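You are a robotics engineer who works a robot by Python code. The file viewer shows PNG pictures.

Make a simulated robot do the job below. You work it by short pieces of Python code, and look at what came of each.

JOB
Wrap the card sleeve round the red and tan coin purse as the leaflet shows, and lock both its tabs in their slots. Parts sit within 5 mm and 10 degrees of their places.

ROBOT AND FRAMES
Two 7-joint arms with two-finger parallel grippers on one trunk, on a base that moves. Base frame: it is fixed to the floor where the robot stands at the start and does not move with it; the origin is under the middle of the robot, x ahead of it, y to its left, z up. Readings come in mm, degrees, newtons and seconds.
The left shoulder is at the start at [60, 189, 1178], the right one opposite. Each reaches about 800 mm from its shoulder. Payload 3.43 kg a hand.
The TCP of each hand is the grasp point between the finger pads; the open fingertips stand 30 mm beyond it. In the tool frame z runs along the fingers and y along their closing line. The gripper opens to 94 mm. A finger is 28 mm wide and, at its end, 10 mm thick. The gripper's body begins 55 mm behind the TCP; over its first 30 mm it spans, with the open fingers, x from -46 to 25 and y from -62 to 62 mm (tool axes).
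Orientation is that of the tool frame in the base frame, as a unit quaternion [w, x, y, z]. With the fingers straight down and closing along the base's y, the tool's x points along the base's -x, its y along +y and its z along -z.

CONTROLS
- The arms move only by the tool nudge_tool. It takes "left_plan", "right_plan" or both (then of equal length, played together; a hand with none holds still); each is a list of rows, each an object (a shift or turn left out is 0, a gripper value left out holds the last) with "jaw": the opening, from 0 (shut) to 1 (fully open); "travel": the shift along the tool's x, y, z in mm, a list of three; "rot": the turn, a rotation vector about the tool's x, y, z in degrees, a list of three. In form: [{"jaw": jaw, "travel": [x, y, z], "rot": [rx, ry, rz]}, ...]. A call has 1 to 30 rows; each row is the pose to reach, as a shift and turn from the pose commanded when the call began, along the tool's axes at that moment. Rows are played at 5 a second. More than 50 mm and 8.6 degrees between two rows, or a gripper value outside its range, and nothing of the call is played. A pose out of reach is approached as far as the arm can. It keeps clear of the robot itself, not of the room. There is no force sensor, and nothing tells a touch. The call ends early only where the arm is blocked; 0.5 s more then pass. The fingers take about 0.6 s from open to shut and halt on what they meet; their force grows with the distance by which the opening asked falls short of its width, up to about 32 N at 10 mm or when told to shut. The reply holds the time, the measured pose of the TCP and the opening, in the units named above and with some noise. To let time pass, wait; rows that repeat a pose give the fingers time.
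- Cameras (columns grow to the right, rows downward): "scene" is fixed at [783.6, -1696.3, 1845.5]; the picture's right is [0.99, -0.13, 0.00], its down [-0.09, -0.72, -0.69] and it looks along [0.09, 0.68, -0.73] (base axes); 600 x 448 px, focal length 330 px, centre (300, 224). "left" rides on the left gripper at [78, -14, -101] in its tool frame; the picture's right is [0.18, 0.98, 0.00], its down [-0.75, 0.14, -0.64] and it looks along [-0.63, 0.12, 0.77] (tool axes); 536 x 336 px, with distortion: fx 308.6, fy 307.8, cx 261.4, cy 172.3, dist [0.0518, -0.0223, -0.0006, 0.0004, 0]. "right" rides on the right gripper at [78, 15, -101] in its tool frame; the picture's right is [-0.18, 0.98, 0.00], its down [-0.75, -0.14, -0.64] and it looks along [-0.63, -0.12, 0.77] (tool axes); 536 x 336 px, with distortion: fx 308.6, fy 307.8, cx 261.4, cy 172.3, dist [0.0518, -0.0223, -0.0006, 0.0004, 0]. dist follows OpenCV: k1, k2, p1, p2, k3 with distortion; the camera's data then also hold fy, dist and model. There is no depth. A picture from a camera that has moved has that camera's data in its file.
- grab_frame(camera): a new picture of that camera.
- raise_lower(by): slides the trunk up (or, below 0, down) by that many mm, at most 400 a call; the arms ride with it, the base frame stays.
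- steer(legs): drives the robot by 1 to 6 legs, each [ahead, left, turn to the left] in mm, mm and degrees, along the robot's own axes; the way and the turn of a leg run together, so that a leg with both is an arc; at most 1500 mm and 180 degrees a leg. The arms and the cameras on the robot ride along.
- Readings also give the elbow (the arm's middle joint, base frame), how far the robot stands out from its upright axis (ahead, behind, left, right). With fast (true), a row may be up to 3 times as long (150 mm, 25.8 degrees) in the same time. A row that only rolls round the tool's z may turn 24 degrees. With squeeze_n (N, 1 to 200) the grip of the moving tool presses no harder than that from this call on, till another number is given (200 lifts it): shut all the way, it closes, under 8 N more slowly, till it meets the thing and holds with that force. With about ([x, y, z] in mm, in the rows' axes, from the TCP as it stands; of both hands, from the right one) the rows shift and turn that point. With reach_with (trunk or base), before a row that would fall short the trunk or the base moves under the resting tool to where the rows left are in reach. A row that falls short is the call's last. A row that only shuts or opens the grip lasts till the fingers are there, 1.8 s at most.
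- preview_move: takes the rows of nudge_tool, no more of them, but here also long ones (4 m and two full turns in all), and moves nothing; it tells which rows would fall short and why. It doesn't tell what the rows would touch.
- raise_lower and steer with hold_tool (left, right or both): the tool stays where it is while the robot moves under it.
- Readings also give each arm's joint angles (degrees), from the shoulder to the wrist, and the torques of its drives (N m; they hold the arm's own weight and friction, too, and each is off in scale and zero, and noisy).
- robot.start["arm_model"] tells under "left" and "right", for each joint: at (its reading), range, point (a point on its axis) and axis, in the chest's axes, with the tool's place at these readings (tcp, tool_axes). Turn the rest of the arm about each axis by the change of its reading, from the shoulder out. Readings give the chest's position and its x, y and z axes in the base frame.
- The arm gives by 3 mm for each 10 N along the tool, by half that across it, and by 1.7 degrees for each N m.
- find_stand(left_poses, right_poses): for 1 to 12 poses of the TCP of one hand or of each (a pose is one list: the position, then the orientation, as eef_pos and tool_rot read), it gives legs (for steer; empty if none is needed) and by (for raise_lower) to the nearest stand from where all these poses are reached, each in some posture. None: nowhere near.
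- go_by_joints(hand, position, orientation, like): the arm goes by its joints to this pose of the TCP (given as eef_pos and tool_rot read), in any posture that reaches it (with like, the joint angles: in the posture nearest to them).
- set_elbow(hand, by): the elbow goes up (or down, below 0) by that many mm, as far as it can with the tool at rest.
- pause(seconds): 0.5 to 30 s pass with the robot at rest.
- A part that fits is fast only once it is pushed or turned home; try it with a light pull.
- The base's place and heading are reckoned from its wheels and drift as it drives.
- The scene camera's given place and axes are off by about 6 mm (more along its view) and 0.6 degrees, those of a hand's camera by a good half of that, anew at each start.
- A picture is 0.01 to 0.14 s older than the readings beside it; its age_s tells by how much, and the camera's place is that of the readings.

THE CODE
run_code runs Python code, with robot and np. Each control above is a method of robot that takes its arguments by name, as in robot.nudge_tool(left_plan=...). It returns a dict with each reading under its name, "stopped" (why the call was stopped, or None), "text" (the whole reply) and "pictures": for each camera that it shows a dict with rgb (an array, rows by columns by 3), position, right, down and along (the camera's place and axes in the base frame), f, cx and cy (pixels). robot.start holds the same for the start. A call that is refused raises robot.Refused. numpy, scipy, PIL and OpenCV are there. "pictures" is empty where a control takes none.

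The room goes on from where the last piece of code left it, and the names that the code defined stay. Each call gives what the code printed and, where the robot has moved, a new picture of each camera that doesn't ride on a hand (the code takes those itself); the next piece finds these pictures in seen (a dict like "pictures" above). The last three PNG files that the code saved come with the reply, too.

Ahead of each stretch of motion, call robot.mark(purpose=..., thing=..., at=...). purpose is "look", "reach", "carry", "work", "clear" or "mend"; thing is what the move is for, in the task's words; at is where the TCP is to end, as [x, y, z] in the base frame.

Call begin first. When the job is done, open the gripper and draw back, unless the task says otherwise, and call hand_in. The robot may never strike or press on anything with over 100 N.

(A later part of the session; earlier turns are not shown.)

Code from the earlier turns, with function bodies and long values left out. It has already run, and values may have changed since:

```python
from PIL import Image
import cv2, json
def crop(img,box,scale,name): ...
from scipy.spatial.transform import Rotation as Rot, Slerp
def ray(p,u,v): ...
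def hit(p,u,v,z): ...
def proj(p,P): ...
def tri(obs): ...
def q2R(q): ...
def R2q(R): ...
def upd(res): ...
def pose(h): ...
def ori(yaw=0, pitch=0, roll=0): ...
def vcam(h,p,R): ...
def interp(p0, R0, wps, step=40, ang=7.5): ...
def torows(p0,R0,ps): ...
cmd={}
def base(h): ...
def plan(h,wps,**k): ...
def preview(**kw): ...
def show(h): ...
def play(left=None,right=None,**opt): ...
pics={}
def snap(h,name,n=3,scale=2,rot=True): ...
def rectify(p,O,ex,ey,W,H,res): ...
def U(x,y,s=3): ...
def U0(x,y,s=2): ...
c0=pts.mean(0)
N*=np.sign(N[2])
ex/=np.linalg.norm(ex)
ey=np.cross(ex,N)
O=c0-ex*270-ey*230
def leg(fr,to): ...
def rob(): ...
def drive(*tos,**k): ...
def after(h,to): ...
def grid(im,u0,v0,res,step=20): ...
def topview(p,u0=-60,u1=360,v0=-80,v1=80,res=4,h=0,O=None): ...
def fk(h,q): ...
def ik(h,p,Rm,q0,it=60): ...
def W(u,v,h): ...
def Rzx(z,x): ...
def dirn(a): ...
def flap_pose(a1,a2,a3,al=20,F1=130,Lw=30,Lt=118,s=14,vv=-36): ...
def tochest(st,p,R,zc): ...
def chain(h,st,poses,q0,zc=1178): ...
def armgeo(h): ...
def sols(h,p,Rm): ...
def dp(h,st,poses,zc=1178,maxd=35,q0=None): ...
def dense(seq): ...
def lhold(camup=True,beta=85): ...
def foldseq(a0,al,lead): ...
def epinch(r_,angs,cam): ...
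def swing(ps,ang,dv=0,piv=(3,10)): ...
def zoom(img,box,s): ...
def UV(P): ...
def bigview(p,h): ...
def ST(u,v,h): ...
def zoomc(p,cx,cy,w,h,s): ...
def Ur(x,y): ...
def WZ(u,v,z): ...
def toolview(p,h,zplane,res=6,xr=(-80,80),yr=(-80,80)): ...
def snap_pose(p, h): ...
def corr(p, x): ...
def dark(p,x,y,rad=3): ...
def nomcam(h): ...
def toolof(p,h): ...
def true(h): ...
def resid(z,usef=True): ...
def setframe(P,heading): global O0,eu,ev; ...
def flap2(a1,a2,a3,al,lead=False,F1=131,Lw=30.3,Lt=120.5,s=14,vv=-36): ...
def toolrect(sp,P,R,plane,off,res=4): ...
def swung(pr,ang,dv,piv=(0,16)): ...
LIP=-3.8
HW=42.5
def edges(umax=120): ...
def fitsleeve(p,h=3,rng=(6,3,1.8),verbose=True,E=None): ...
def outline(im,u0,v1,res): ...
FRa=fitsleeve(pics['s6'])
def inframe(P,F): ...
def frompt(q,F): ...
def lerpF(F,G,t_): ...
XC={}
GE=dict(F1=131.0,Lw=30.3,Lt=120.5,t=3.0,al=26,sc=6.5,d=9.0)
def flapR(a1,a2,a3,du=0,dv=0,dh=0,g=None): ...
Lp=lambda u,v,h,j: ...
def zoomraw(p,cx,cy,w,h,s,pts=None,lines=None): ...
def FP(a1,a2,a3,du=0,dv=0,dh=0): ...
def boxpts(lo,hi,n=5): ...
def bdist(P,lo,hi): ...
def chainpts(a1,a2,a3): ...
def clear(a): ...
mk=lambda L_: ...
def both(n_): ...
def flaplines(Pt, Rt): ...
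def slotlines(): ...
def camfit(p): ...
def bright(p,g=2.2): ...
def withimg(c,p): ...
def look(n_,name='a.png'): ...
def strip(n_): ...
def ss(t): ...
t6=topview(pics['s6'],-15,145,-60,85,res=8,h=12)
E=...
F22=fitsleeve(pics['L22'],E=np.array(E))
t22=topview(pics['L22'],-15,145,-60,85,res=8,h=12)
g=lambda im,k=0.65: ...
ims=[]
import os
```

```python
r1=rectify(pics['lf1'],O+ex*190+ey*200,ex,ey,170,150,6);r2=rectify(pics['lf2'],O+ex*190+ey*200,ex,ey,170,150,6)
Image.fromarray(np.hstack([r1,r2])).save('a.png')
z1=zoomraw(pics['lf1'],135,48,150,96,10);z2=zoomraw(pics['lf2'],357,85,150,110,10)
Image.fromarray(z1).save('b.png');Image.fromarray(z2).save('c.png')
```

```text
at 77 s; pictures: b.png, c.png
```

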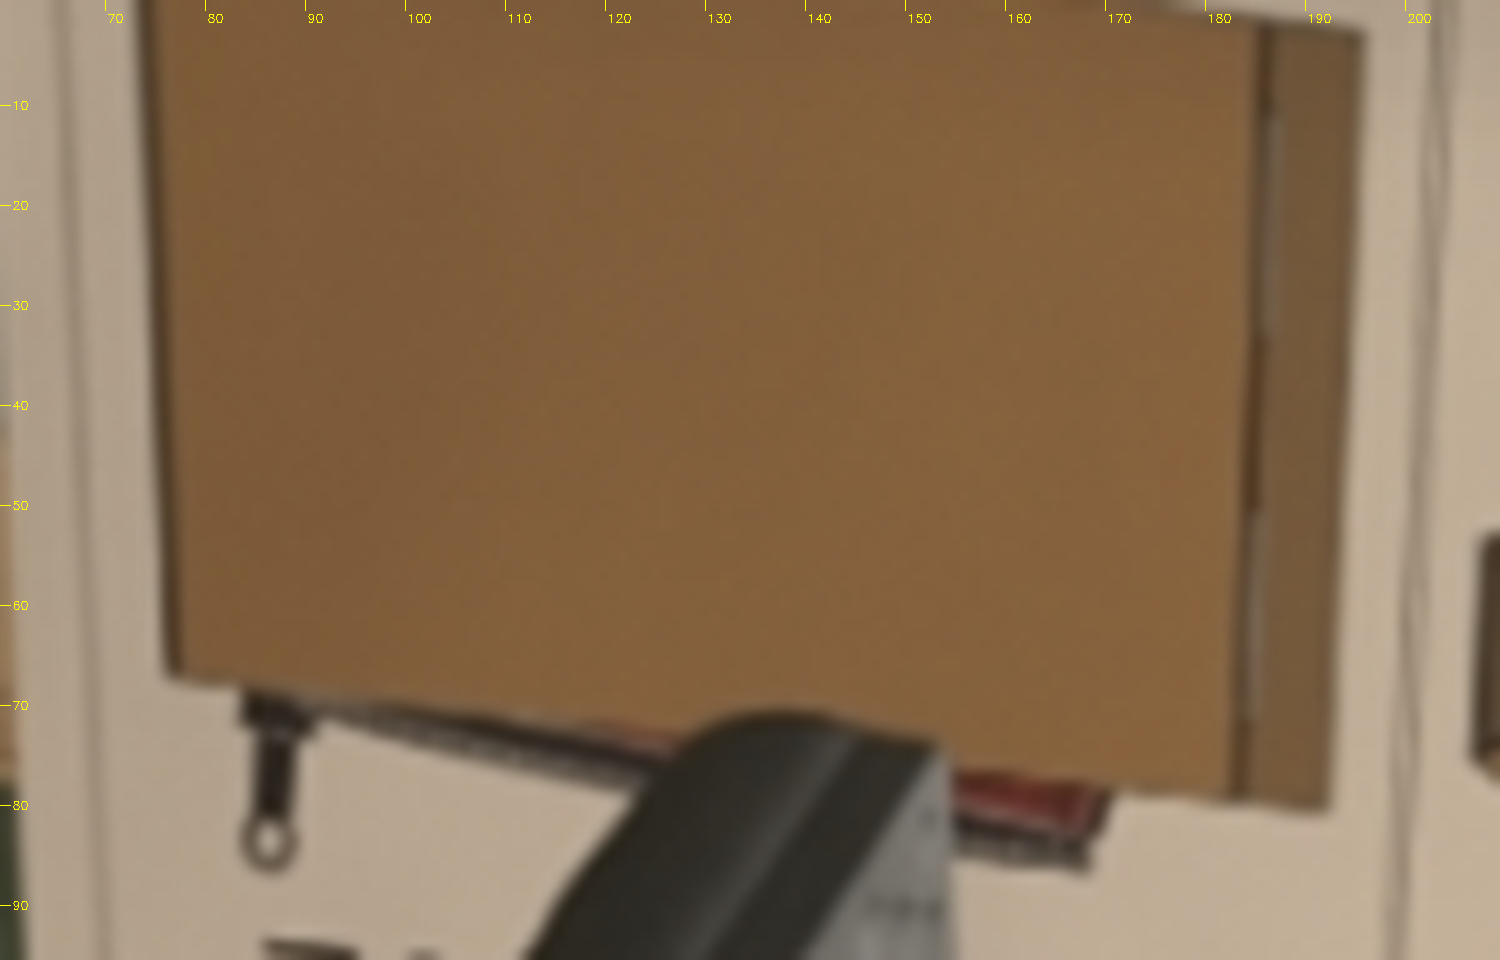

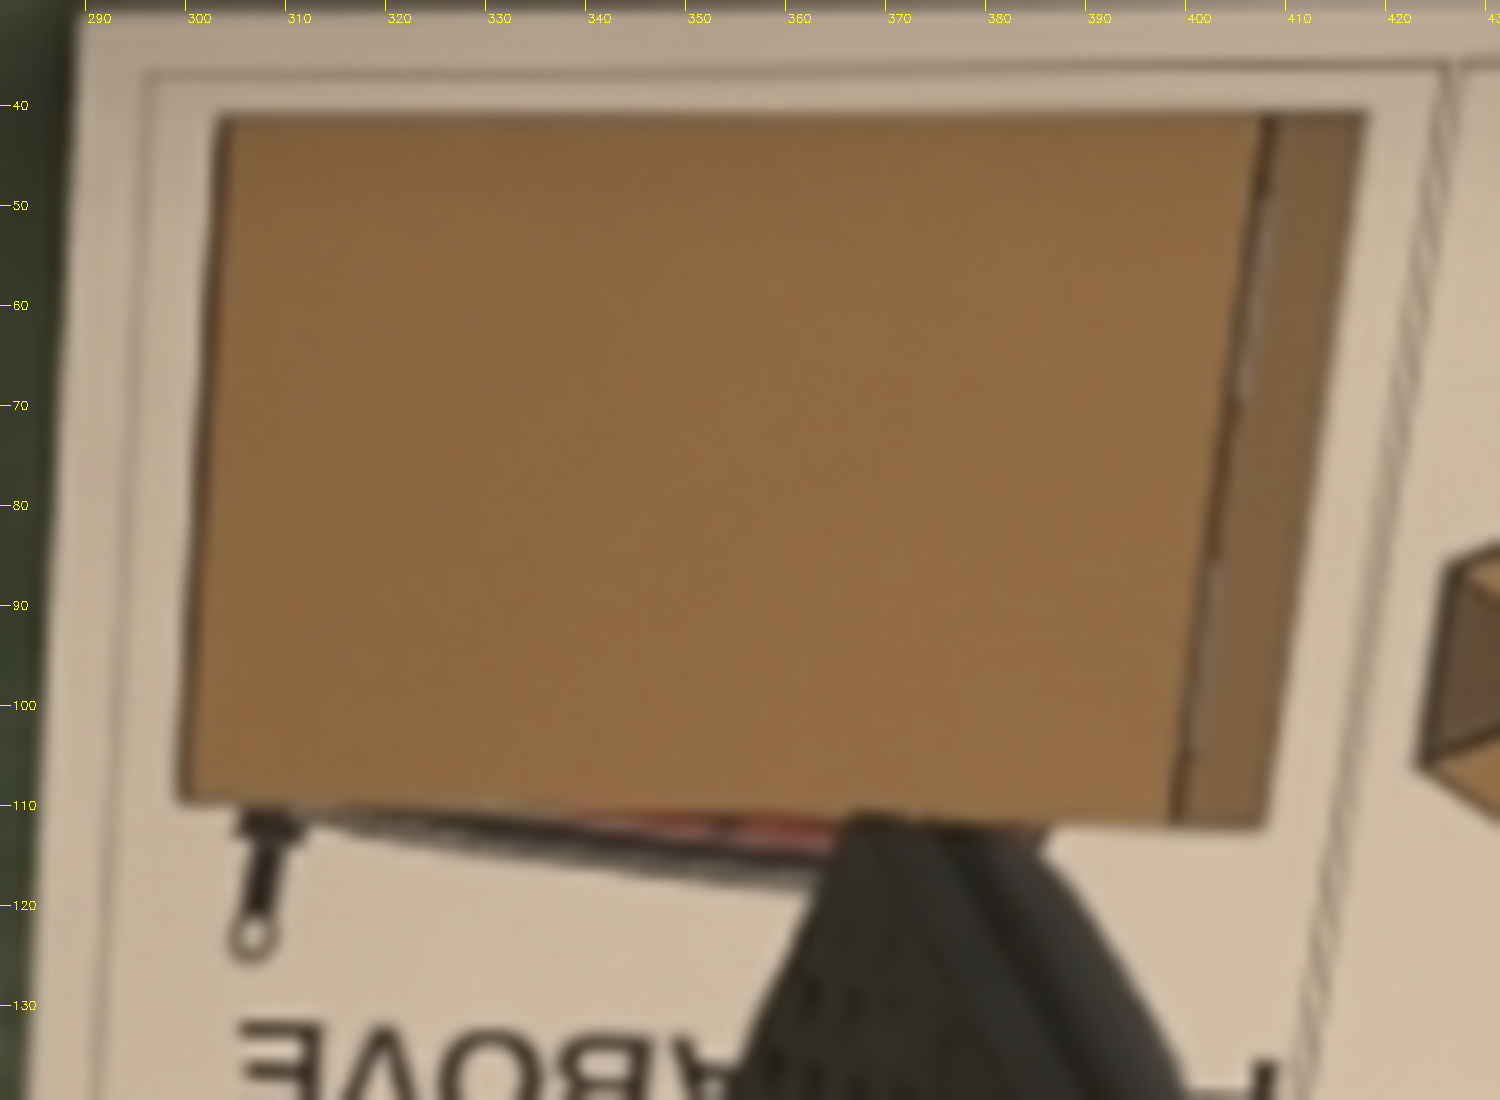

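```python
def und(p,pts):
    K=np.array([[p['f'],0,p['cx']],[0,p['fy'],p['cy']],[0,0,1.]])
    return cv2.undistortPoints(np.array(pts,float).reshape(-1,1,2),K,np.array(p['dist']))[:,0]
p=pics['lf2']
H2=cv2.getPerspectiveTransform(und(p,[(303.2,40.9),(418.4,40.5),(408.1,112.4),(299.1,109.8)]).astype(np.float32),np.array([(132.5,-42.5),(-3.8,-42.5),(-3.8,42.5),(132.5,42.5)],np.float32))
f2=lambda pts:cv2.perspectiveTransform(und(p,pts).reshape(-1,1,2),H2)[:,0]
print('lf2 ring, flap line, zip edge',f2([(306.9,123.0),(399.5,111.5),(361.5,118.8),(386.5,112.5)]))
def onleaf(p,x,y):
    o,d=ray(p,x,y);X=o+d*((O-o)@N)/(d@N);return np.array([(X-O)@ex,(X-O)@ey])
p=pics['lf1'];src=np.array([onleaf(p,*q) for q in [(196.1,2.5),(192.6,80.7),(76.0,67.5)]],np.float32)
A_=cv2.getAffineTransform(src,np.array([(-3.8,-42.5),(-3.8,42.5),(132.5,42.5)],np.float32));print(A_,np.linalg.norm(A_[:,:2],axis=1))
for nm,q in [('ring',(86.4,83.5)),('zip end',(168.3,86.5)),('flap',(183.3,79)),('side at edge',(170.8,78.5)),('zip',(122.5,78.8)),('zip',(155,85.3))]: print(nm,A_@np.r_[onleaf(p,*q),1])
ims=[]
for k,F in [('s5',FRa),('s6',FRa),('L22',F22)]:
    setframe(*F);row=[]
    for (u,v) in [(27,52),(115,58)]:
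        c=proj(pics[k],W(u,v,12))[0];print(k,c);row.append(g(zoomraw(pics[k],int(c[0]),int(c[1]),44,32,16),0.55))
    ims.append(np.hstack(row))
Image.fromarray(np.vstack(ims)).save('a.png')
```

```text
lf2 ring, flap line, zip edge [[121.2  59.5]
 [  6.6  41.6]
 [ 51.9  52. ]
 [ 22.1  43.2]]
[[   1.     0.  -319.1]
 [   0.    -1.   288.2]] [1. 1.]
ring [121.1  59.7]
zip end [24.6 52.4]
flap [ 7.2 41.7]
side at edge [21.9 42.8]
zip [78.6 49.4]
zip [40.3 52.7]
s5 [383.7  35.2]
s5 [338.7 202.1]
s6 [300.1 144.4]
s6 [279.9 227.2]
L22 [280.8 152.4]
L22 [267.5 223.4]
at 77 s; pictures: a.png
```

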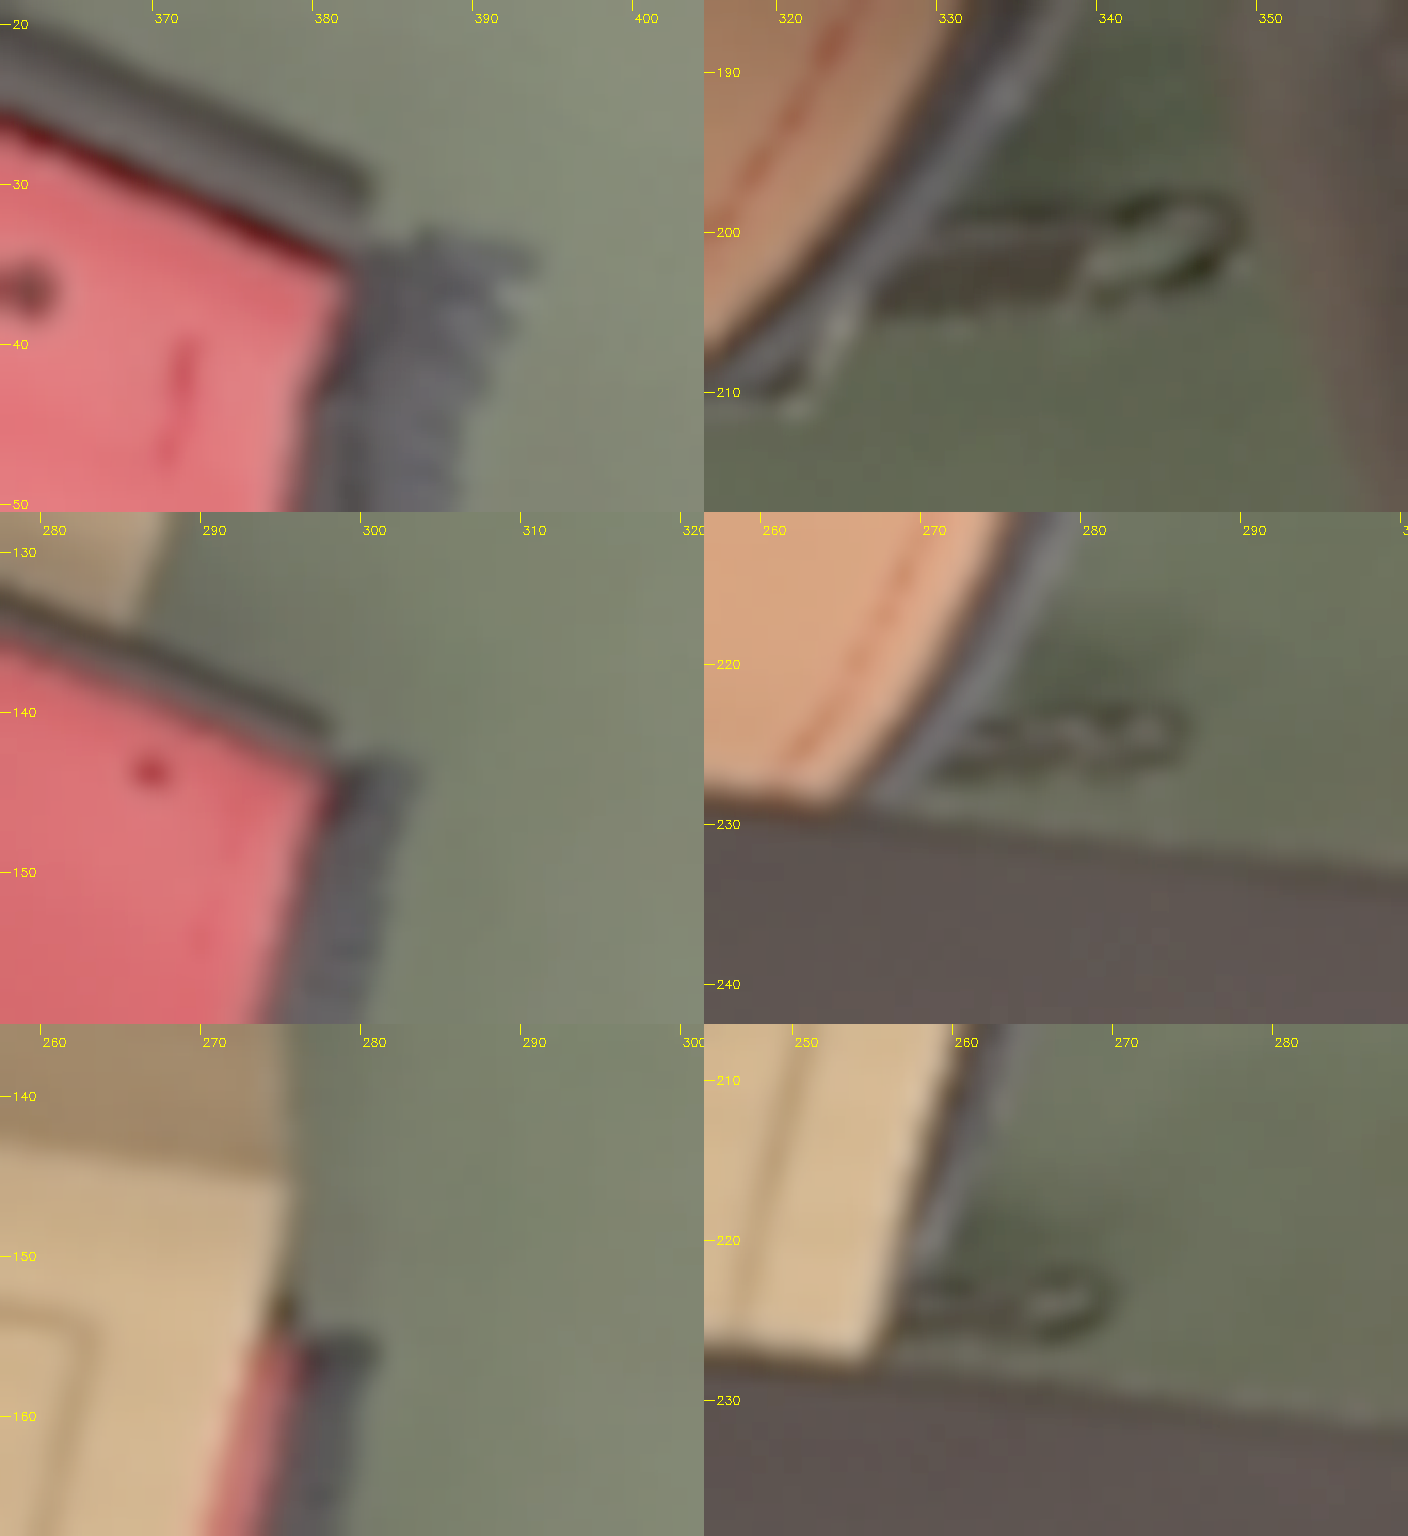

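```python
for lab,cf in [('raw',lambda p:p),('corr',lambda p:corr(p,XC['left']))]:
    c5,c6,c22=[cf(pics[k]) for k in('s5','s6','L22')]
    setframe(*FRa);Fa=fitsleeve(c6,rng=(8,6,3,1.8))
    setframe(*F22);Fb=fitsleeve(c22,E=np.array(E),rng=(8,6,3,1.8))
    for nm,a5,a6,a22,tg in [('zip end',(393.5,34.5),(303.2,143.3),(280.8,155.6),(24.6,52.4)),('ring',(343.5,200.7),(282.8,224.4),(266.6,223.8),(121.1,59.6))]:
        X,e_=tri([(c5,*a5),(c6,*a6)]);q=inframe(X,Fa)
        q2=inframe(hit(c22,*a22,X[2]),Fb)
        print(lab,nm,'placed',q,np.round(e_,2),'now',q2,'target',tg,'off',q2[:2]-tg)
        for hh in (6,9,12,15): print('    h',hh,inframe(hit(c5,*a5,730+hh),Fa)[:2],inframe(hit(c6,*a6,730+hh),Fa)[:2],inframe(hit(c22,*a22,730+hh),Fb)[:2])
```

```text
sleeve [646.9 -62.1 730. ] 38.25 n 165 med res 0.08
sleeve [646.8 -65.3 730. ] 38.65 n 60 med res 0.05
raw zip end placed [26.2 54.6 12. ] [0.8 0.8] now [30.2 52.7 12. ] target (24.6, 52.4) off [5.6 0.3]
    h 6 [28. 58.] [29.6 55.6] [34.5 54. ]
    h 9 [27.2 56.7] [27.7 54.7] [32.3 53.4]
    h 12 [26.5 55.5] [25.7 53.9] [30.2 52.7]
    h 15 [25.7 54.2] [23.8 53. ] [28.  52.1]
raw ring placed [117.4  61.8   7.2] [0.8 0.8] now [121.3  58.3   7.2] target (121.1, 59.6) off [ 0.2 -1.3]
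    h 6 [119.5  63.1] [117.7  61.6] [122.6  58.6]
    h 9 [116.6  61.7] [114.3  60.6] [119.2  57.9]
    h 12 [113.7  60.4] [110.9  59.6] [115.7  57.2]
    h 15 [110.8  59. ] [107.5  58.7] [112.3  56.5]
sleeve [647.8 -58.7 730. ] 38.24 n 165 med res 0.13
sleeve [648.  -62.3 730. ] 38.53 n 60 med res 0.05
corr zip end placed [27.4 54.2  9.6] [0.6 0.6] now [31.6 53.   9.6] target (24.6, 52.4) off [7.  0.6]
    h 6 [28.6 56.4] [29.4 54.6] [34.2 53.8]
    h 9 [27.8 55.1] [27.4 53.7] [32.  53.1]
    h 12 [27.  53.8] [25.5 52.9] [29.8 52.5]
    h 15 [26.3 52.6] [23.5 52. ] [27.6 51.8]
corr ring placed [119.9  61.7   3.9] [0.7 0.7] now [123.9  58.9   3.9] target (121.1, 59.6) off [ 2.8 -0.7]
    h 6 [118.7  61.4] [116.7  60.5] [121.6  58.4]
    h 9 [115.8  60. ] [113.3  59.5] [118.1  57.7]
    h 12 [112.9  58.6] [109.9  58.5] [114.7  57. ]
    h 15 [110.   57.2] [106.4  57.6] [111.3  56.3]
at 77 s; pictures: none, as the robot has not moved
```

```python
print(np.round(A_,4).tolist())
p=pics['lf2'];q=np.array([onleaf(p,*q) for q in [(303.2,40.9),(418.4,40.5),(408.1,112.4),(299.1,109.8)]]);print([round(float(np.linalg.norm(q[i]-q[(i+1)%4])),2) for i in range(4)])
ims=[]
for k in ['p1','p2','p3','s5']:
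    im=np.ascontiguousarray(pics[k]['rgb']);ims.append(g(zoomraw(pics[k],268,168,420,336,2)))
Image.fromarray(np.vstack([np.hstack(ims[:2]),np.hstack(ims[2:])])).save('a.png')
```

```text
[[0.9814, 0.0121, -319.0919], [0.0076, -1.0075, 288.2092]]
[135.62, 83.77, 135.93, 85.21]
at 77 s; pictures: a.png
```

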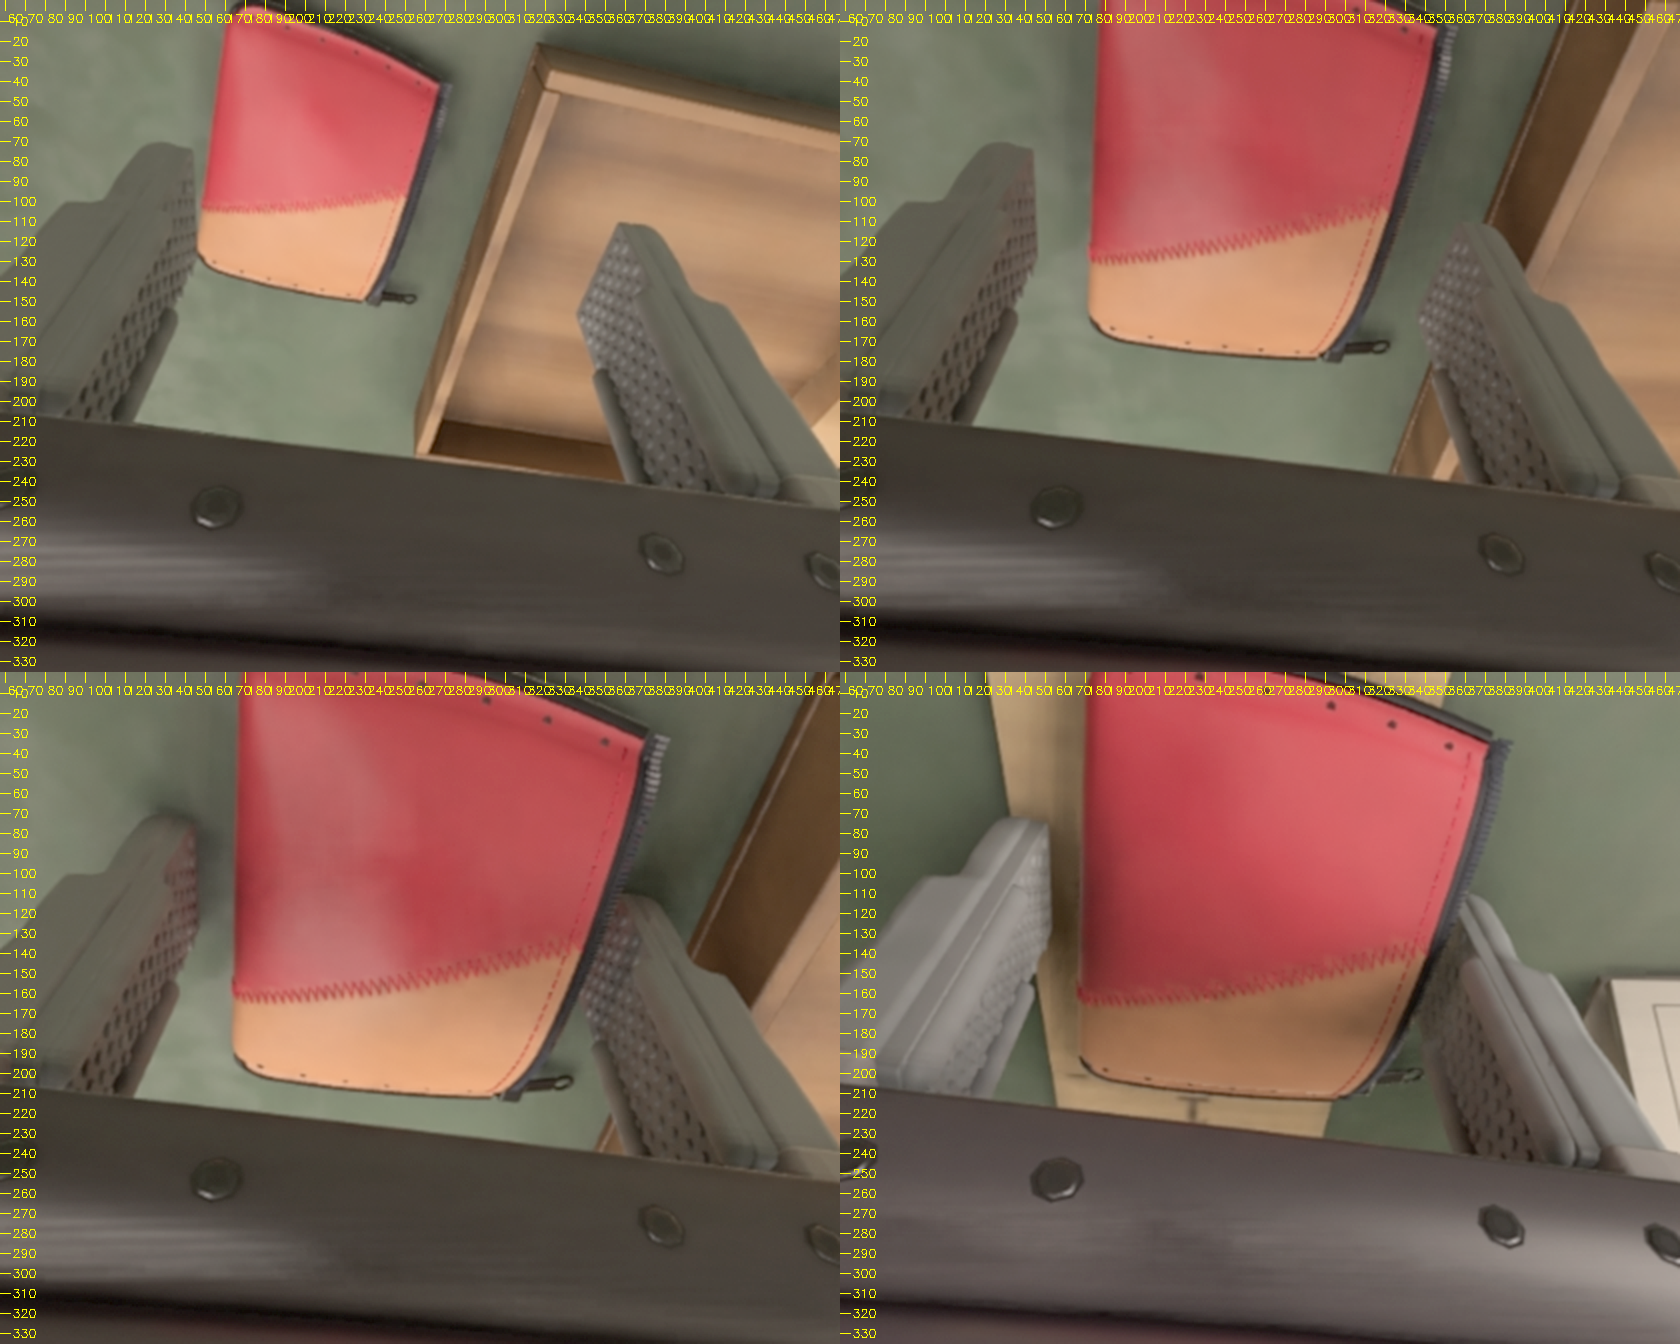

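```python
ims=[]
for k,cs_ in [('p1',[(280,44),(260,148)]),('p2',[(363,14),(325,173)]),('p3',[(388,34),(335,205)])]:
    ims.append(np.hstack([g(zoomraw(pics[k],*c,44,28,16),0.6) for c in cs_]))
Image.fromarray(np.vstack(ims)).save('a.png')
```

```text
at 77 s; pictures: a.png
```

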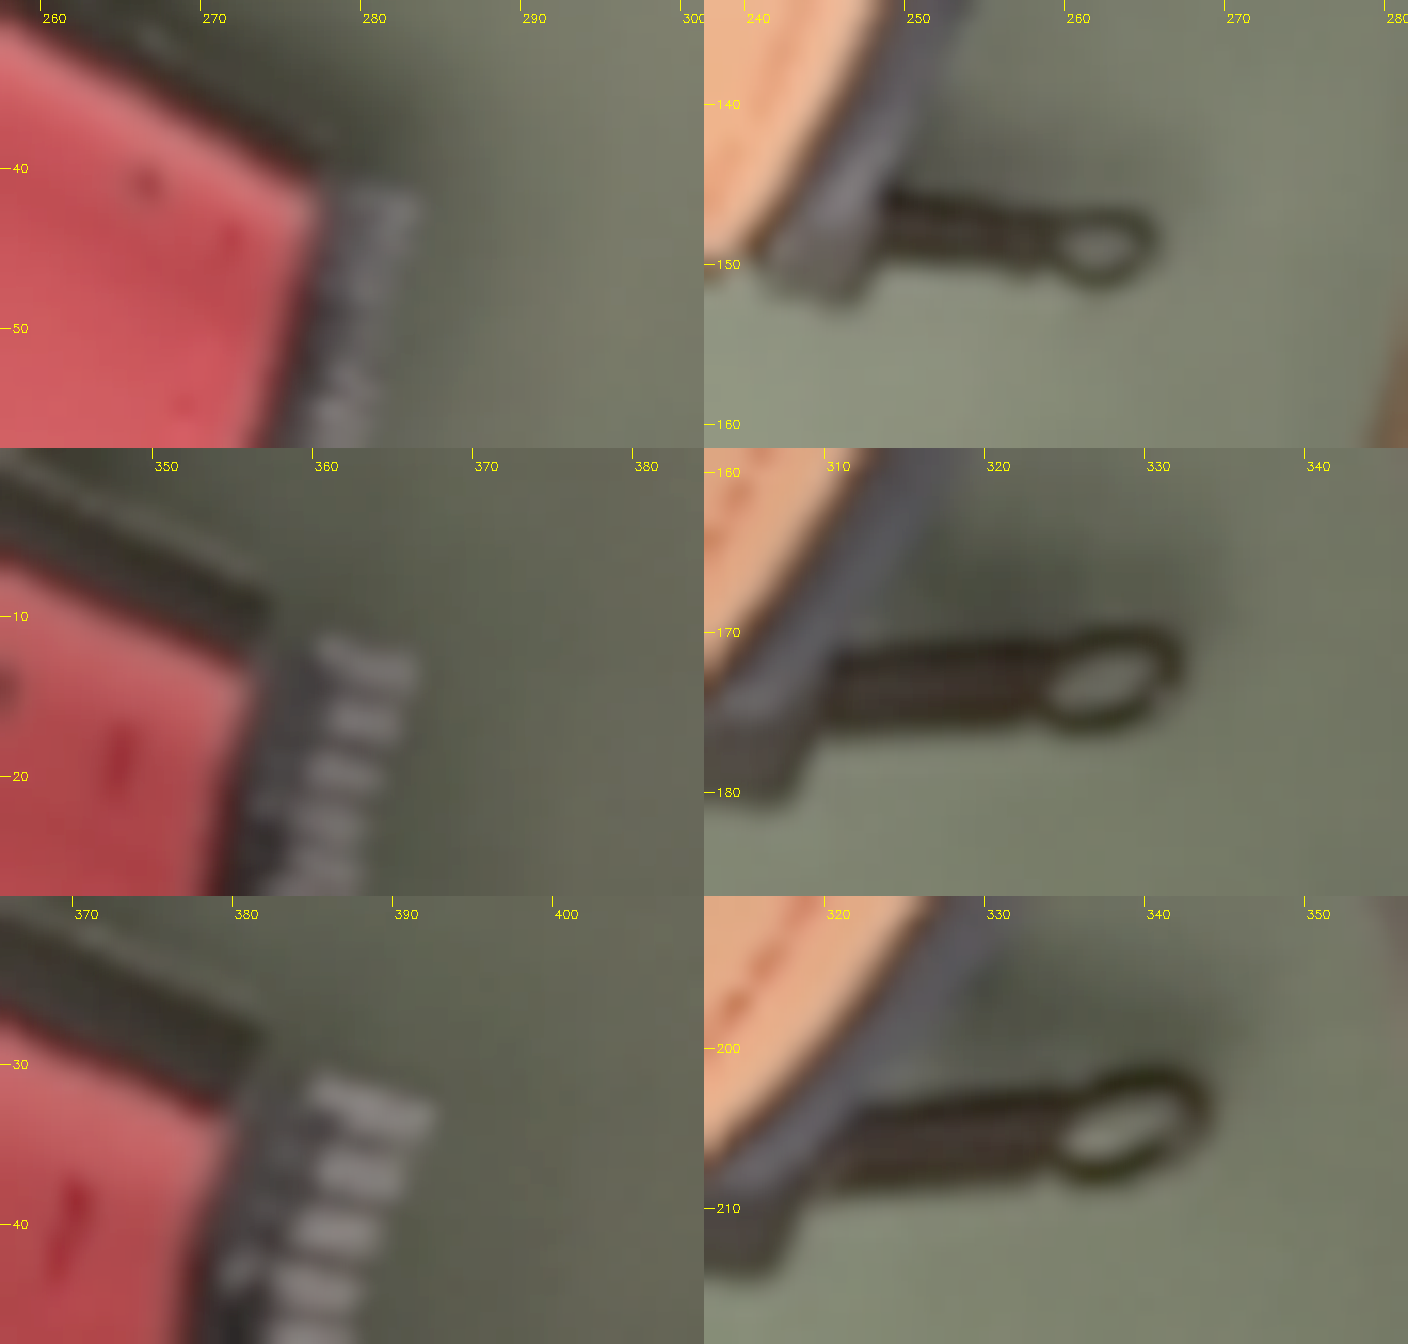

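```python
for lab,cf in [('raw',lambda p:p),('corr',lambda p:corr(p,XC['left']))]:
    cs_=[cf(pics[k]) for k in('p1','p2','p3')]
    Z,e1=tri([(c,*q) for c,q in zip(cs_,[(283.3,42.3),(366.3,12.7),(392.3,32.8)])])
    Rg_,e2=tri([(c,*q) for c,q in zip(cs_,[(262.2,148.8),(327.6,173.0),(338.8,204.9)])])
    print(lab,Z,np.round(e1,2),Rg_,np.round(e2,2),np.linalg.norm((Z-Rg_)[:2]))
```

```text
raw [154.9 843.6 745.2] [0.6 1.4 0.8] [ 84.9 779.7 737.7] [0.9 1.5 1. ] 94.72241423987468
corr [152.8 839.2 741.1] [0.6 1.3 0.8] [ 82.2 775.2 734.5] [0.7 1.4 0.9] 95.28738782620451
at 77 s; pictures: none, as the robot has not moved
```

```python
print(GE)
cR=corr(pics['R22'],XC['right']);cL=corr(pics['L22'],XC['left'])
setframe(*F22);Fb=fitsleeve(cL,E=np.array(E),rng=(8,6,3,1.8))
PRt,RRt=toolof(pics['R22'],'right');print('R tcp in frame',inframe(PRt,Fb),'cmd',inframe(cmd['right'][0],Fb),'cam',inframe(cR['position'],Fb))
PLt,RLt=toolof(pics['L22'],'left');print('L tcp',inframe(PLt,Fb),'cmd',inframe(cmd['left'][0],Fb))
lines=[[W(6.8,-HW,34),W(132,-HW,34),W(132,-HW,3),W(LIP,-HW,3),W(LIP,HW,3)],[W(6.8,-HW,34),W(6.8,HW,34)]]
Image.fromarray(g(zoomraw(cR,380,90,310,150,5,lines=lines),0.55)).save('a.png')
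setframe(*FRa);c5=corr(pics['s5'],XC['left']);c6=corr(pics['s6'],XC['left']);Fa=fitsleeve(c6,rng=(8,6,3,1.8))
for hh in (14,18,22,26):
    print(hh,'s5',[inframe(hit(c5,*q,730+hh),Fa)[:2] for q in [(178,163),(181,60),(182,5)]],'R22',[inframe(hit(cR,*q,730+hh),Fb)[:2] for q in [(440,93.5),(500,85),(400,98),(365,100.5)]])
```

```text
{'F1': 131.0, 'Lw': 30.3, 'Lt': 121.0, 't': 3.0, 'al': 26, 'sc': 6.1, 'd': 9.0}
sleeve [648.  -62.3 730. ] 38.53 n 60 med res 0.05
R tcp in frame [ 10.9 -64.6  25.8] cmd [ 10.  -64.4  25.5] cam [  26.3 -116.1  141.2]
L tcp [-41.6  22.2 114.3] cmd [-40.6  23.1 115. ]
sleeve [647.8 -58.7 730. ] 38.24 n 165 med res 0.13
14 s5 [array([ 93.1, -28.9]), array([ 42.6, -23.6]), array([ 23.8, -21.7])] R22 [array([ 93.8, -31.5]), array([117.9, -32.4]), array([ 76.9, -30.2]), array([ 61.7, -28.3])]
18 s5 [array([ 89.9, -27.8]), array([ 41. , -22.7]), array([ 22.9, -20.9])] R22 [array([ 91.6, -34.2]), array([115.1, -35. ]), array([ 75.4, -32.9]), array([ 60.6, -31.1])]
22 s5 [array([ 86.6, -26.7]), array([ 39.5, -21.8]), array([ 22., -20.])] R22 [array([ 89.5, -36.8]), array([112.2, -37.7]), array([ 73.8, -35.6]), array([ 59.5, -33.8])]
26 s5 [array([ 83.3, -25.7]), array([ 37.9, -20.9]), array([ 21.1, -19.2])] R22 [array([ 87.4, -39.5]), array([109.3, -40.3]), array([ 72.2, -38.3]), array([ 58.4, -36.6])]
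at 77 s; pictures: a.png
```

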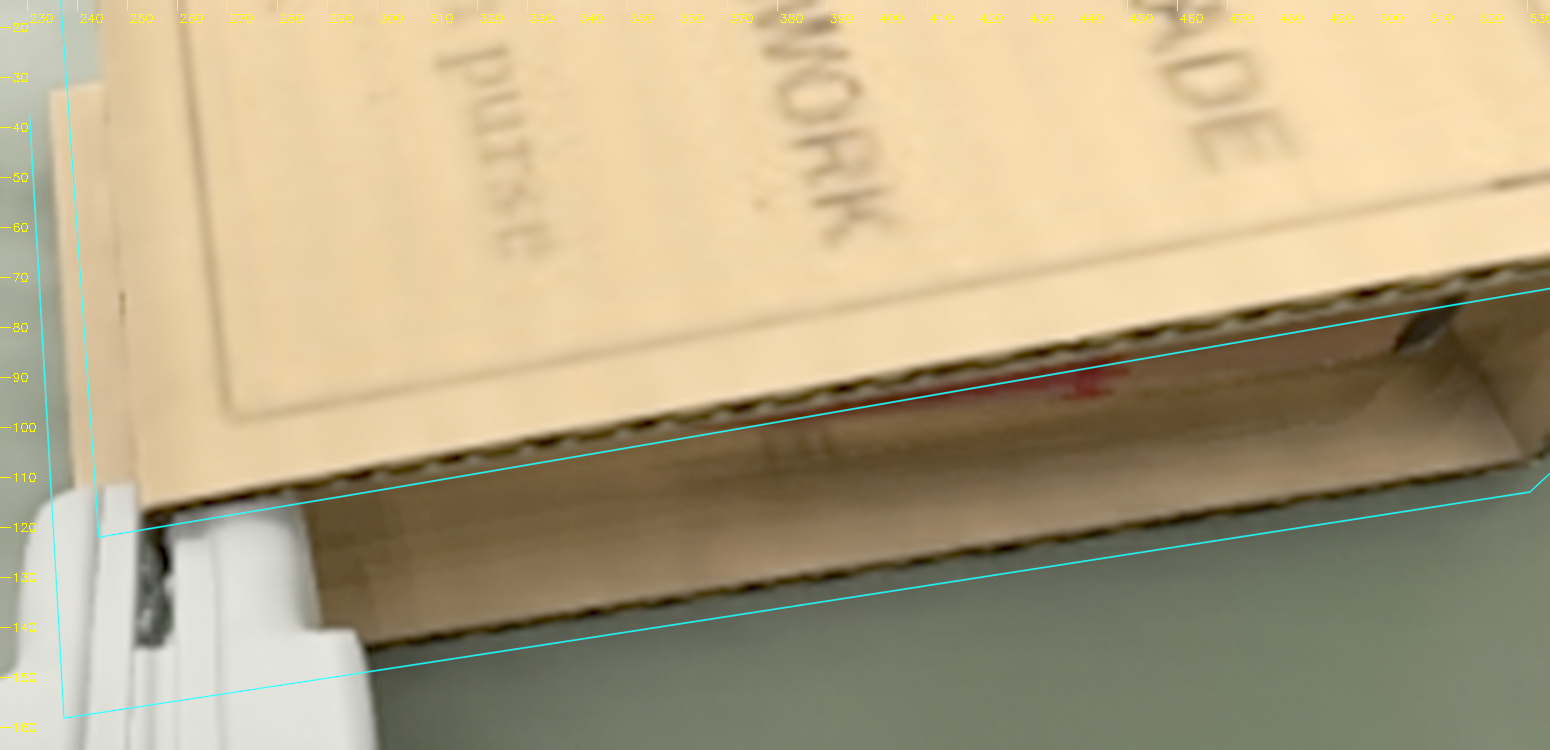

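```python
print('leaflet corner',inframe(hit(cL,321,202,730),Fb),'edge',inframe(hit(cL,535,218,730),Fb))
print('leaflet dirs',Rot.from_euler('z',-Fb[1],degrees=True).apply([ex,ey,N]).round(2).tolist())
FRr=(frompt([2.7,2.2,0],Fb),Fb[1])
def RP(uc,vc,hc,al,F=None):
    F=FRr if F is None else F
    Z=Rot.from_euler('z',F[1],degrees=True);a=np.radians(al)
    z_=Z.apply([0,np.cos(a),-np.sin(a)]);x_=Z.apply([0,np.sin(a),np.cos(a)])
    R=Rot.from_matrix(np.stack([x_,np.cross(z_,x_),z_],1))
    return frompt([uc,vc,hc],F)-R.apply([13.7,0,30]),R
def cornerR(P,R): return inframe(P+R.apply([13.7,0,30]),FRr)
print('corner now true',cornerR(*toolof(pics['R22'],'right')),'cmd',cornerR(*cmd['right']))
c0_=cornerR(*cmd['right']);u0,v0,h0=c0_
J=91/94
keys=[(u0,v0,h0+0.5,26,0.11),(u0,v0-0.5,h0+0.8,26,0.11),(u0,v0-5,h0+3,26,0.11),(u0+0.5,-46,30.5,27,0.11),(u0+3,-51,31,30,0.2),(17,-53,29.5,35,0.45),(28,-53,27,40,0.7),(38,-52,24.5,45,J),(46,-50.5,22,49,J),(50,-49,20,51.5,J),(50.8,-46.5,19,52,J),(50.8,-43,18.6,52,J),(50.8,-40,18.4,52,J),(50.8,-38,18.3,52,J),(50.8,-37,18.3,52,J)]
Rr=[(*RP(*k[:4]),k[4]) for k in keys]
n=len(Rr);L0=inframe(cmd['left'][0],Fb);yl0=FRa[1];yl1=Fb[1]-96;Lr=[]
for i in range(1,n+1):
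    s=ss(i/13.0);t=np.clip((i-0.3)/12.7,0,1);sv=ss(i/9.0)
    q=np.array([L0[0]+(94-L0[0])*s,L0[1]+(66-L0[1])*sv,L0[2]+(32.3-L0[2])*ss((i-5)/10.0)])
    Lr.append((frompt(q,Fb),ori(yl0+(yl1-yl0)*t),float(max(0,1-i/6))))
    cam=inframe(Lr[-1][0]+Lr[-1][1].apply([78,-14,-101]),Fb);camR=inframe(Rr[i-1][0]+Rr[i-1][1].apply([78,15,-101]),Fb)
    print(i,q,round((yl1-yl0)*t),'cam',cam,'Rcam',camR)
r=preview(left=Lr,right=Rr)
```

```text
leaflet corner [ 87.2 106.1   0. ] edge [ 71.1 322.6   0. ]
leaflet dirs [[0.13, -0.99, 0.0], [-0.51, -0.06, -0.86], [-0.85, -0.11, 0.51]]
corner now true [  8.3 -33.8  25. ] cmd [  7.5 -33.6  24.7]
1 [-38.4  24.6 115. ] -5 cam [-117.4   18.2  216. ] Rcam [  25.2 -121.   140.4]
2 [-32.1  28.5 115. ] -13 cam [-111.2   32.5  216. ] Rcam [  25.2 -121.5  140.7]
3 [-22.4  34.2 115. ] -20 cam [-100.4   48.6  216. ] Rcam [  25.2 -126.   142.9]
4 [-10.2  41.  115. ] -28 cam [-85.6  65.5 216. ] Rcam [  25.7 -131.3  147.3]
5 [  3.8  48.1 115. ] -35 cam [-67.7  82.3 216. ] Rcam [  28.2 -130.1  152.2]
6 [ 18.9  54.9 112.7] -43 cam [-47.5  98.1 213.7] Rcam [  34.7 -121.2  157.3]
7 [ 34.4  60.6 106.4] -50 cam [-25.7 112.2 207.4] Rcam [  45.7 -109.8  160.5]
8 [49.6 64.5 97.1] -58 cam [ -3.3 123.5 198.1] Rcam [ 55.7 -97.  162.6]
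9 [63.6 66.  85.9] -66 cam [ 18.9 131.4 186.9] Rcam [ 63.7 -85.7 163.1]
10 [75.8 66.  73.7] -73 cam [ 40.1 136.7 174.6] Rcam [ 67.7 -78.  162.5]
11 [85.4 66.  61.4] -81 cam [ 59.3 140.8 162.4] Rcam [ 68.5 -74.3 161.8]
12 [91.7 66.  50.2] -88 cam [ 75.6 143.6 151.2] Rcam [ 68.5 -70.8 161.4]
13 [94.  66.  40.9] -96 cam [ 88.2 145.  141.9] Rcam [ 68.5 -67.8 161.2]
14 [94.  66.  34.6] -96 cam [ 88.2 145.  135.6] Rcam [ 68.5 -65.8 161.1]
15 [94.  66.  32.3] -96 cam [ 88.2 145.  133.3] Rcam [ 68.5 -64.8 161.1]
every row is in reach
at 77 s; pictures: scene
```

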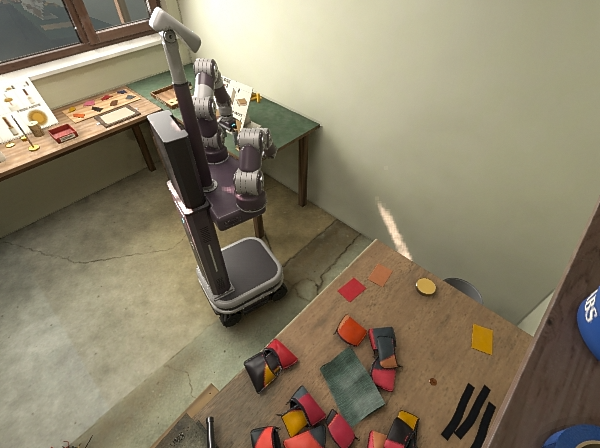

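```python
robot.mark(purpose="mend",thing="red and tan coin purse (slid in the sleeve)",at=[float(x) for x in Lr[-1][0]])
play(left=Lr,right=Rr)
both(23)
print('R corner',cornerR(*toolof(pics['R23'],'right')),'L',inframe(toolof(pics['L23'],'left')[0],Fb))
```

```text
left [678.4  49.3 760.7] z [  -0.3    0.4 -100. ] y [84.3 53.8 -0. ] w 0.0 q [45.2, 27.6, 39.1, 81.8, -0.6, 31.2, -126.6]
   err [-2.   1.4 -1.6] [ 0.2  0.1 -0. ]
right [729.9 -80.  763. ] z [-38.   48.2 -78.9] y [78.4 62.1  0.1] w 91.4 q [-52.9, 51.9, 34.2, 46.2, -123.9, -35.2, -95.1]
   err [ 0.1 -0.9 -0.5] [-0.1 -0.1 -0.2]
R corner [ 50.9 -36.5  18. ] L [93.6 67.3 30.4]
at 81 s; pictures: scene, L23.png, R23.png
```

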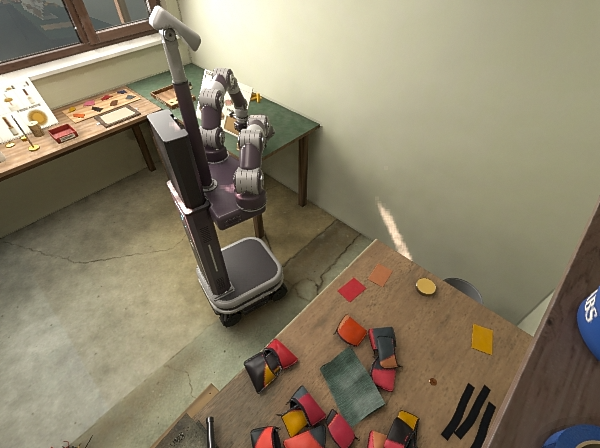

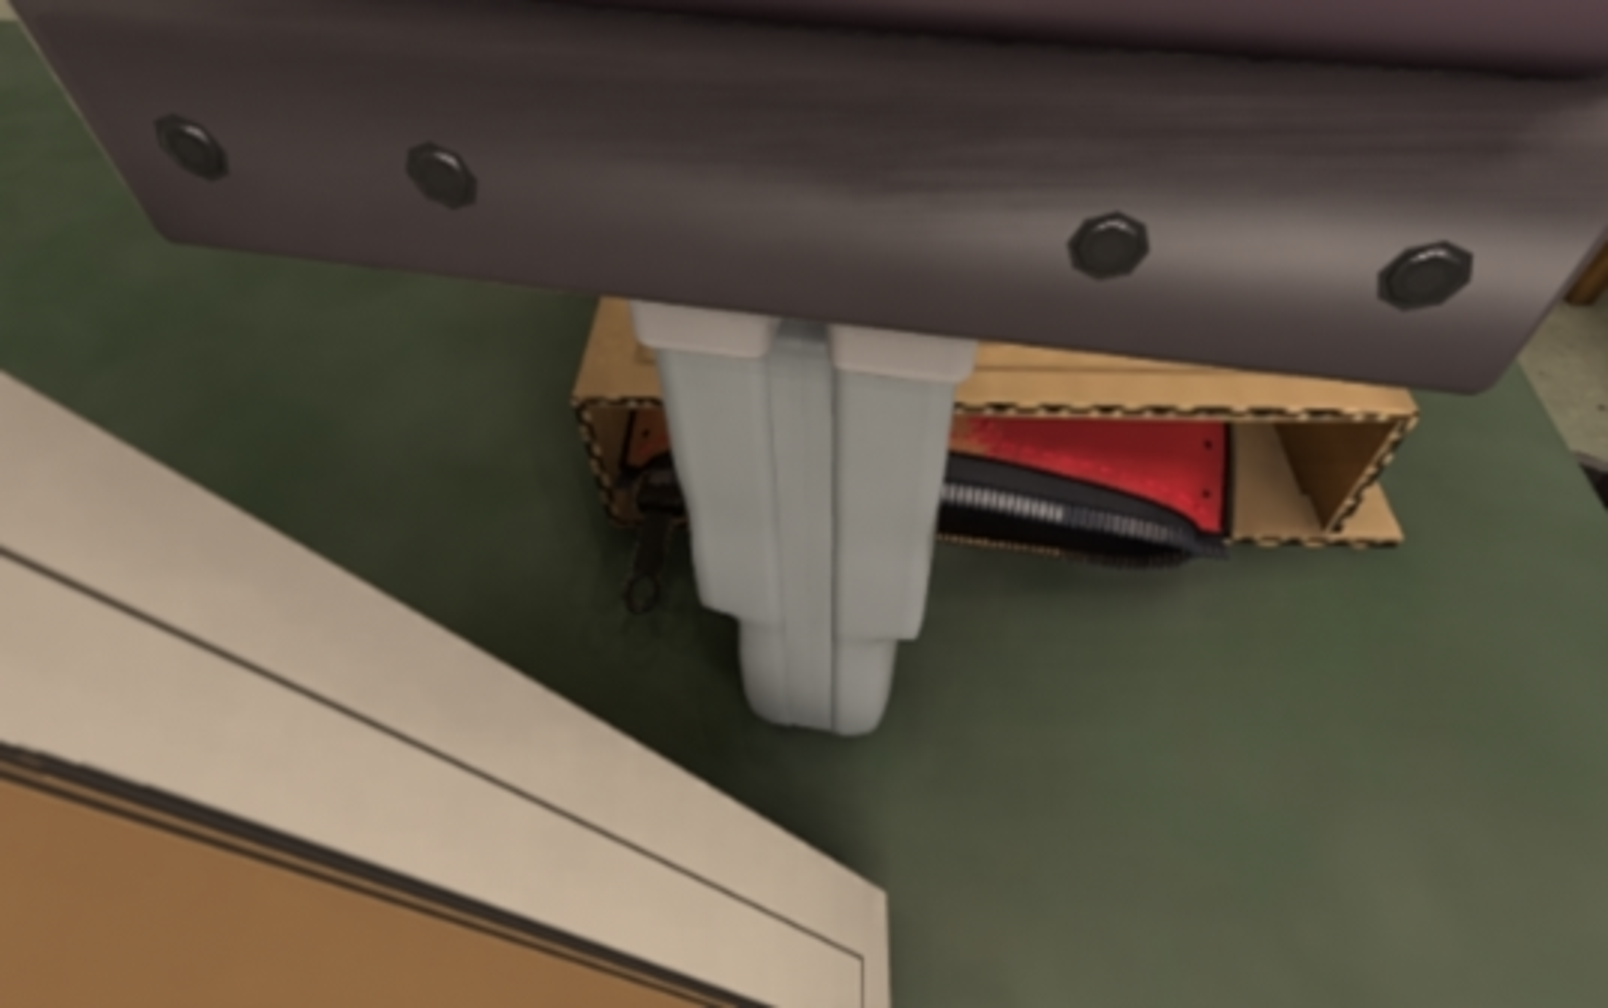

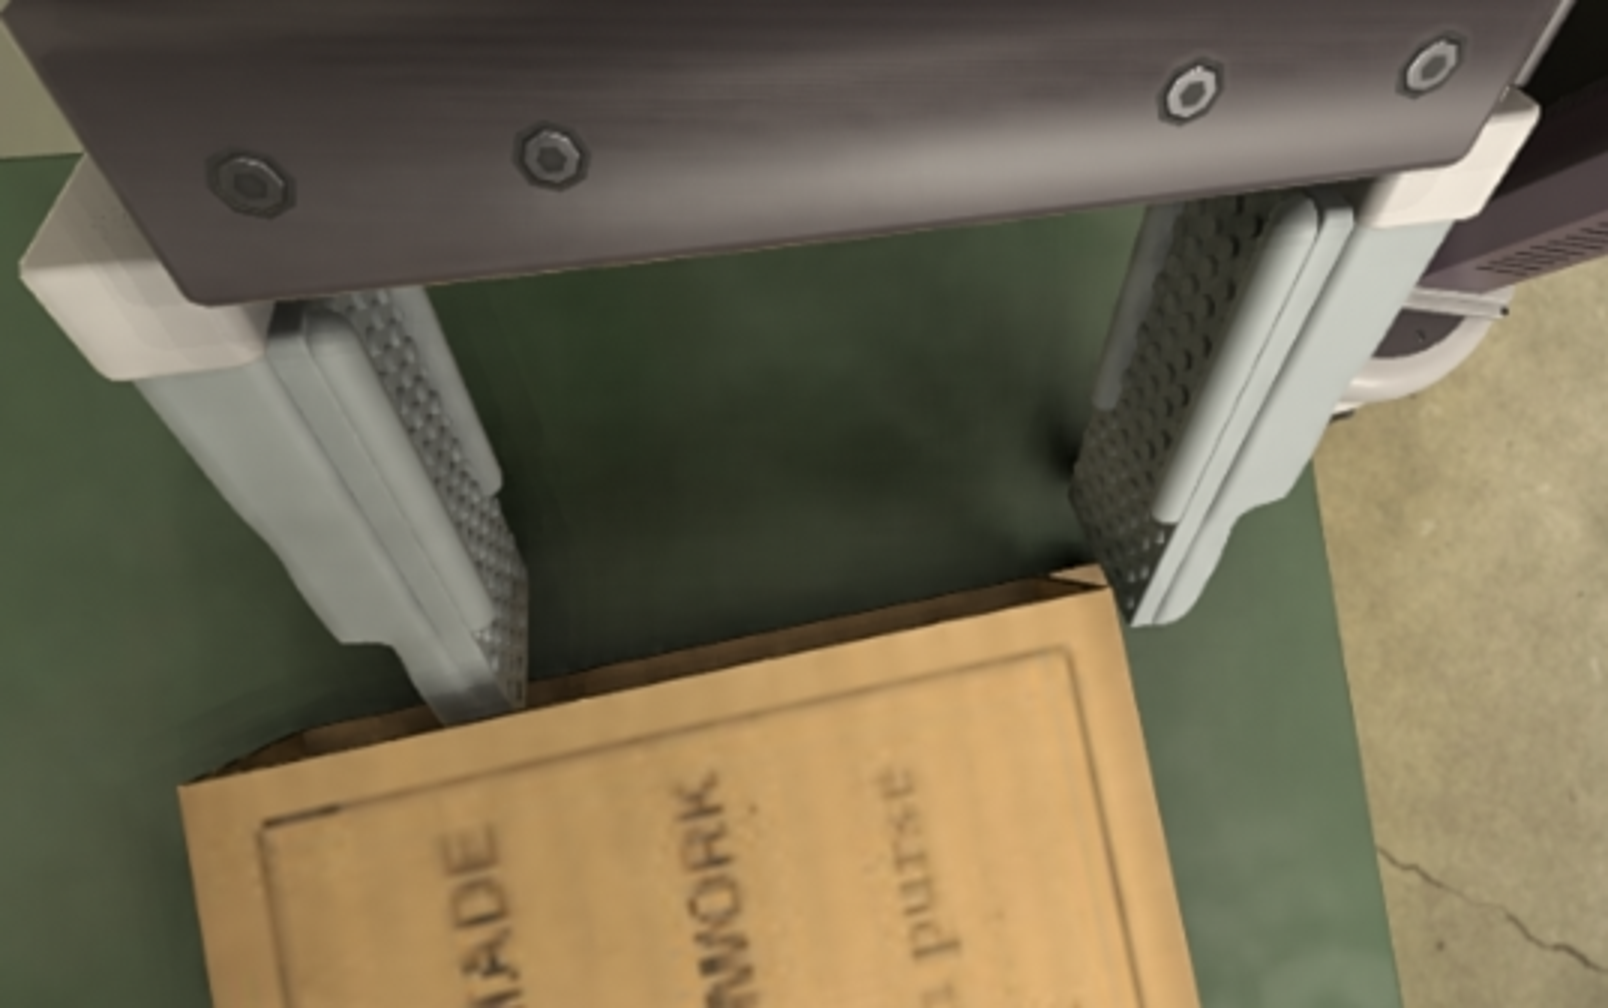

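```python
c23=corr(pics['L23'],XC['left']);setframe(*Fb)
box_=lambda:[[W(6.8,HW,3),W(6.8,HW,34),W(132.5,HW,34),W(132.5,HW,0),W(LIP,HW,0),W(LIP,HW,3),W(129.5,HW,3),W(129.5,HW,31),W(9.8,HW,31),W(9.8,HW,3)],[W(LIP,HW,3),W(LIP,0,3)],[W(6.8,HW,34),W(6.8,0,34)],[W(132.5,HW,34),W(132.5,0,34)]]
a=np.hstack([zoomraw(c23,105,175,100,90,8),zoomraw(c23,322,170,90,90,8)]);b=np.hstack([zoomraw(c23,105,175,100,90,8,lines=box_()),zoomraw(c23,322,170,90,90,8,lines=box_())])
Image.fromarray(g(np.vstack([a,b]),0.5)).save('a.png')
```

```text
at 81 s; pictures: a.png
```

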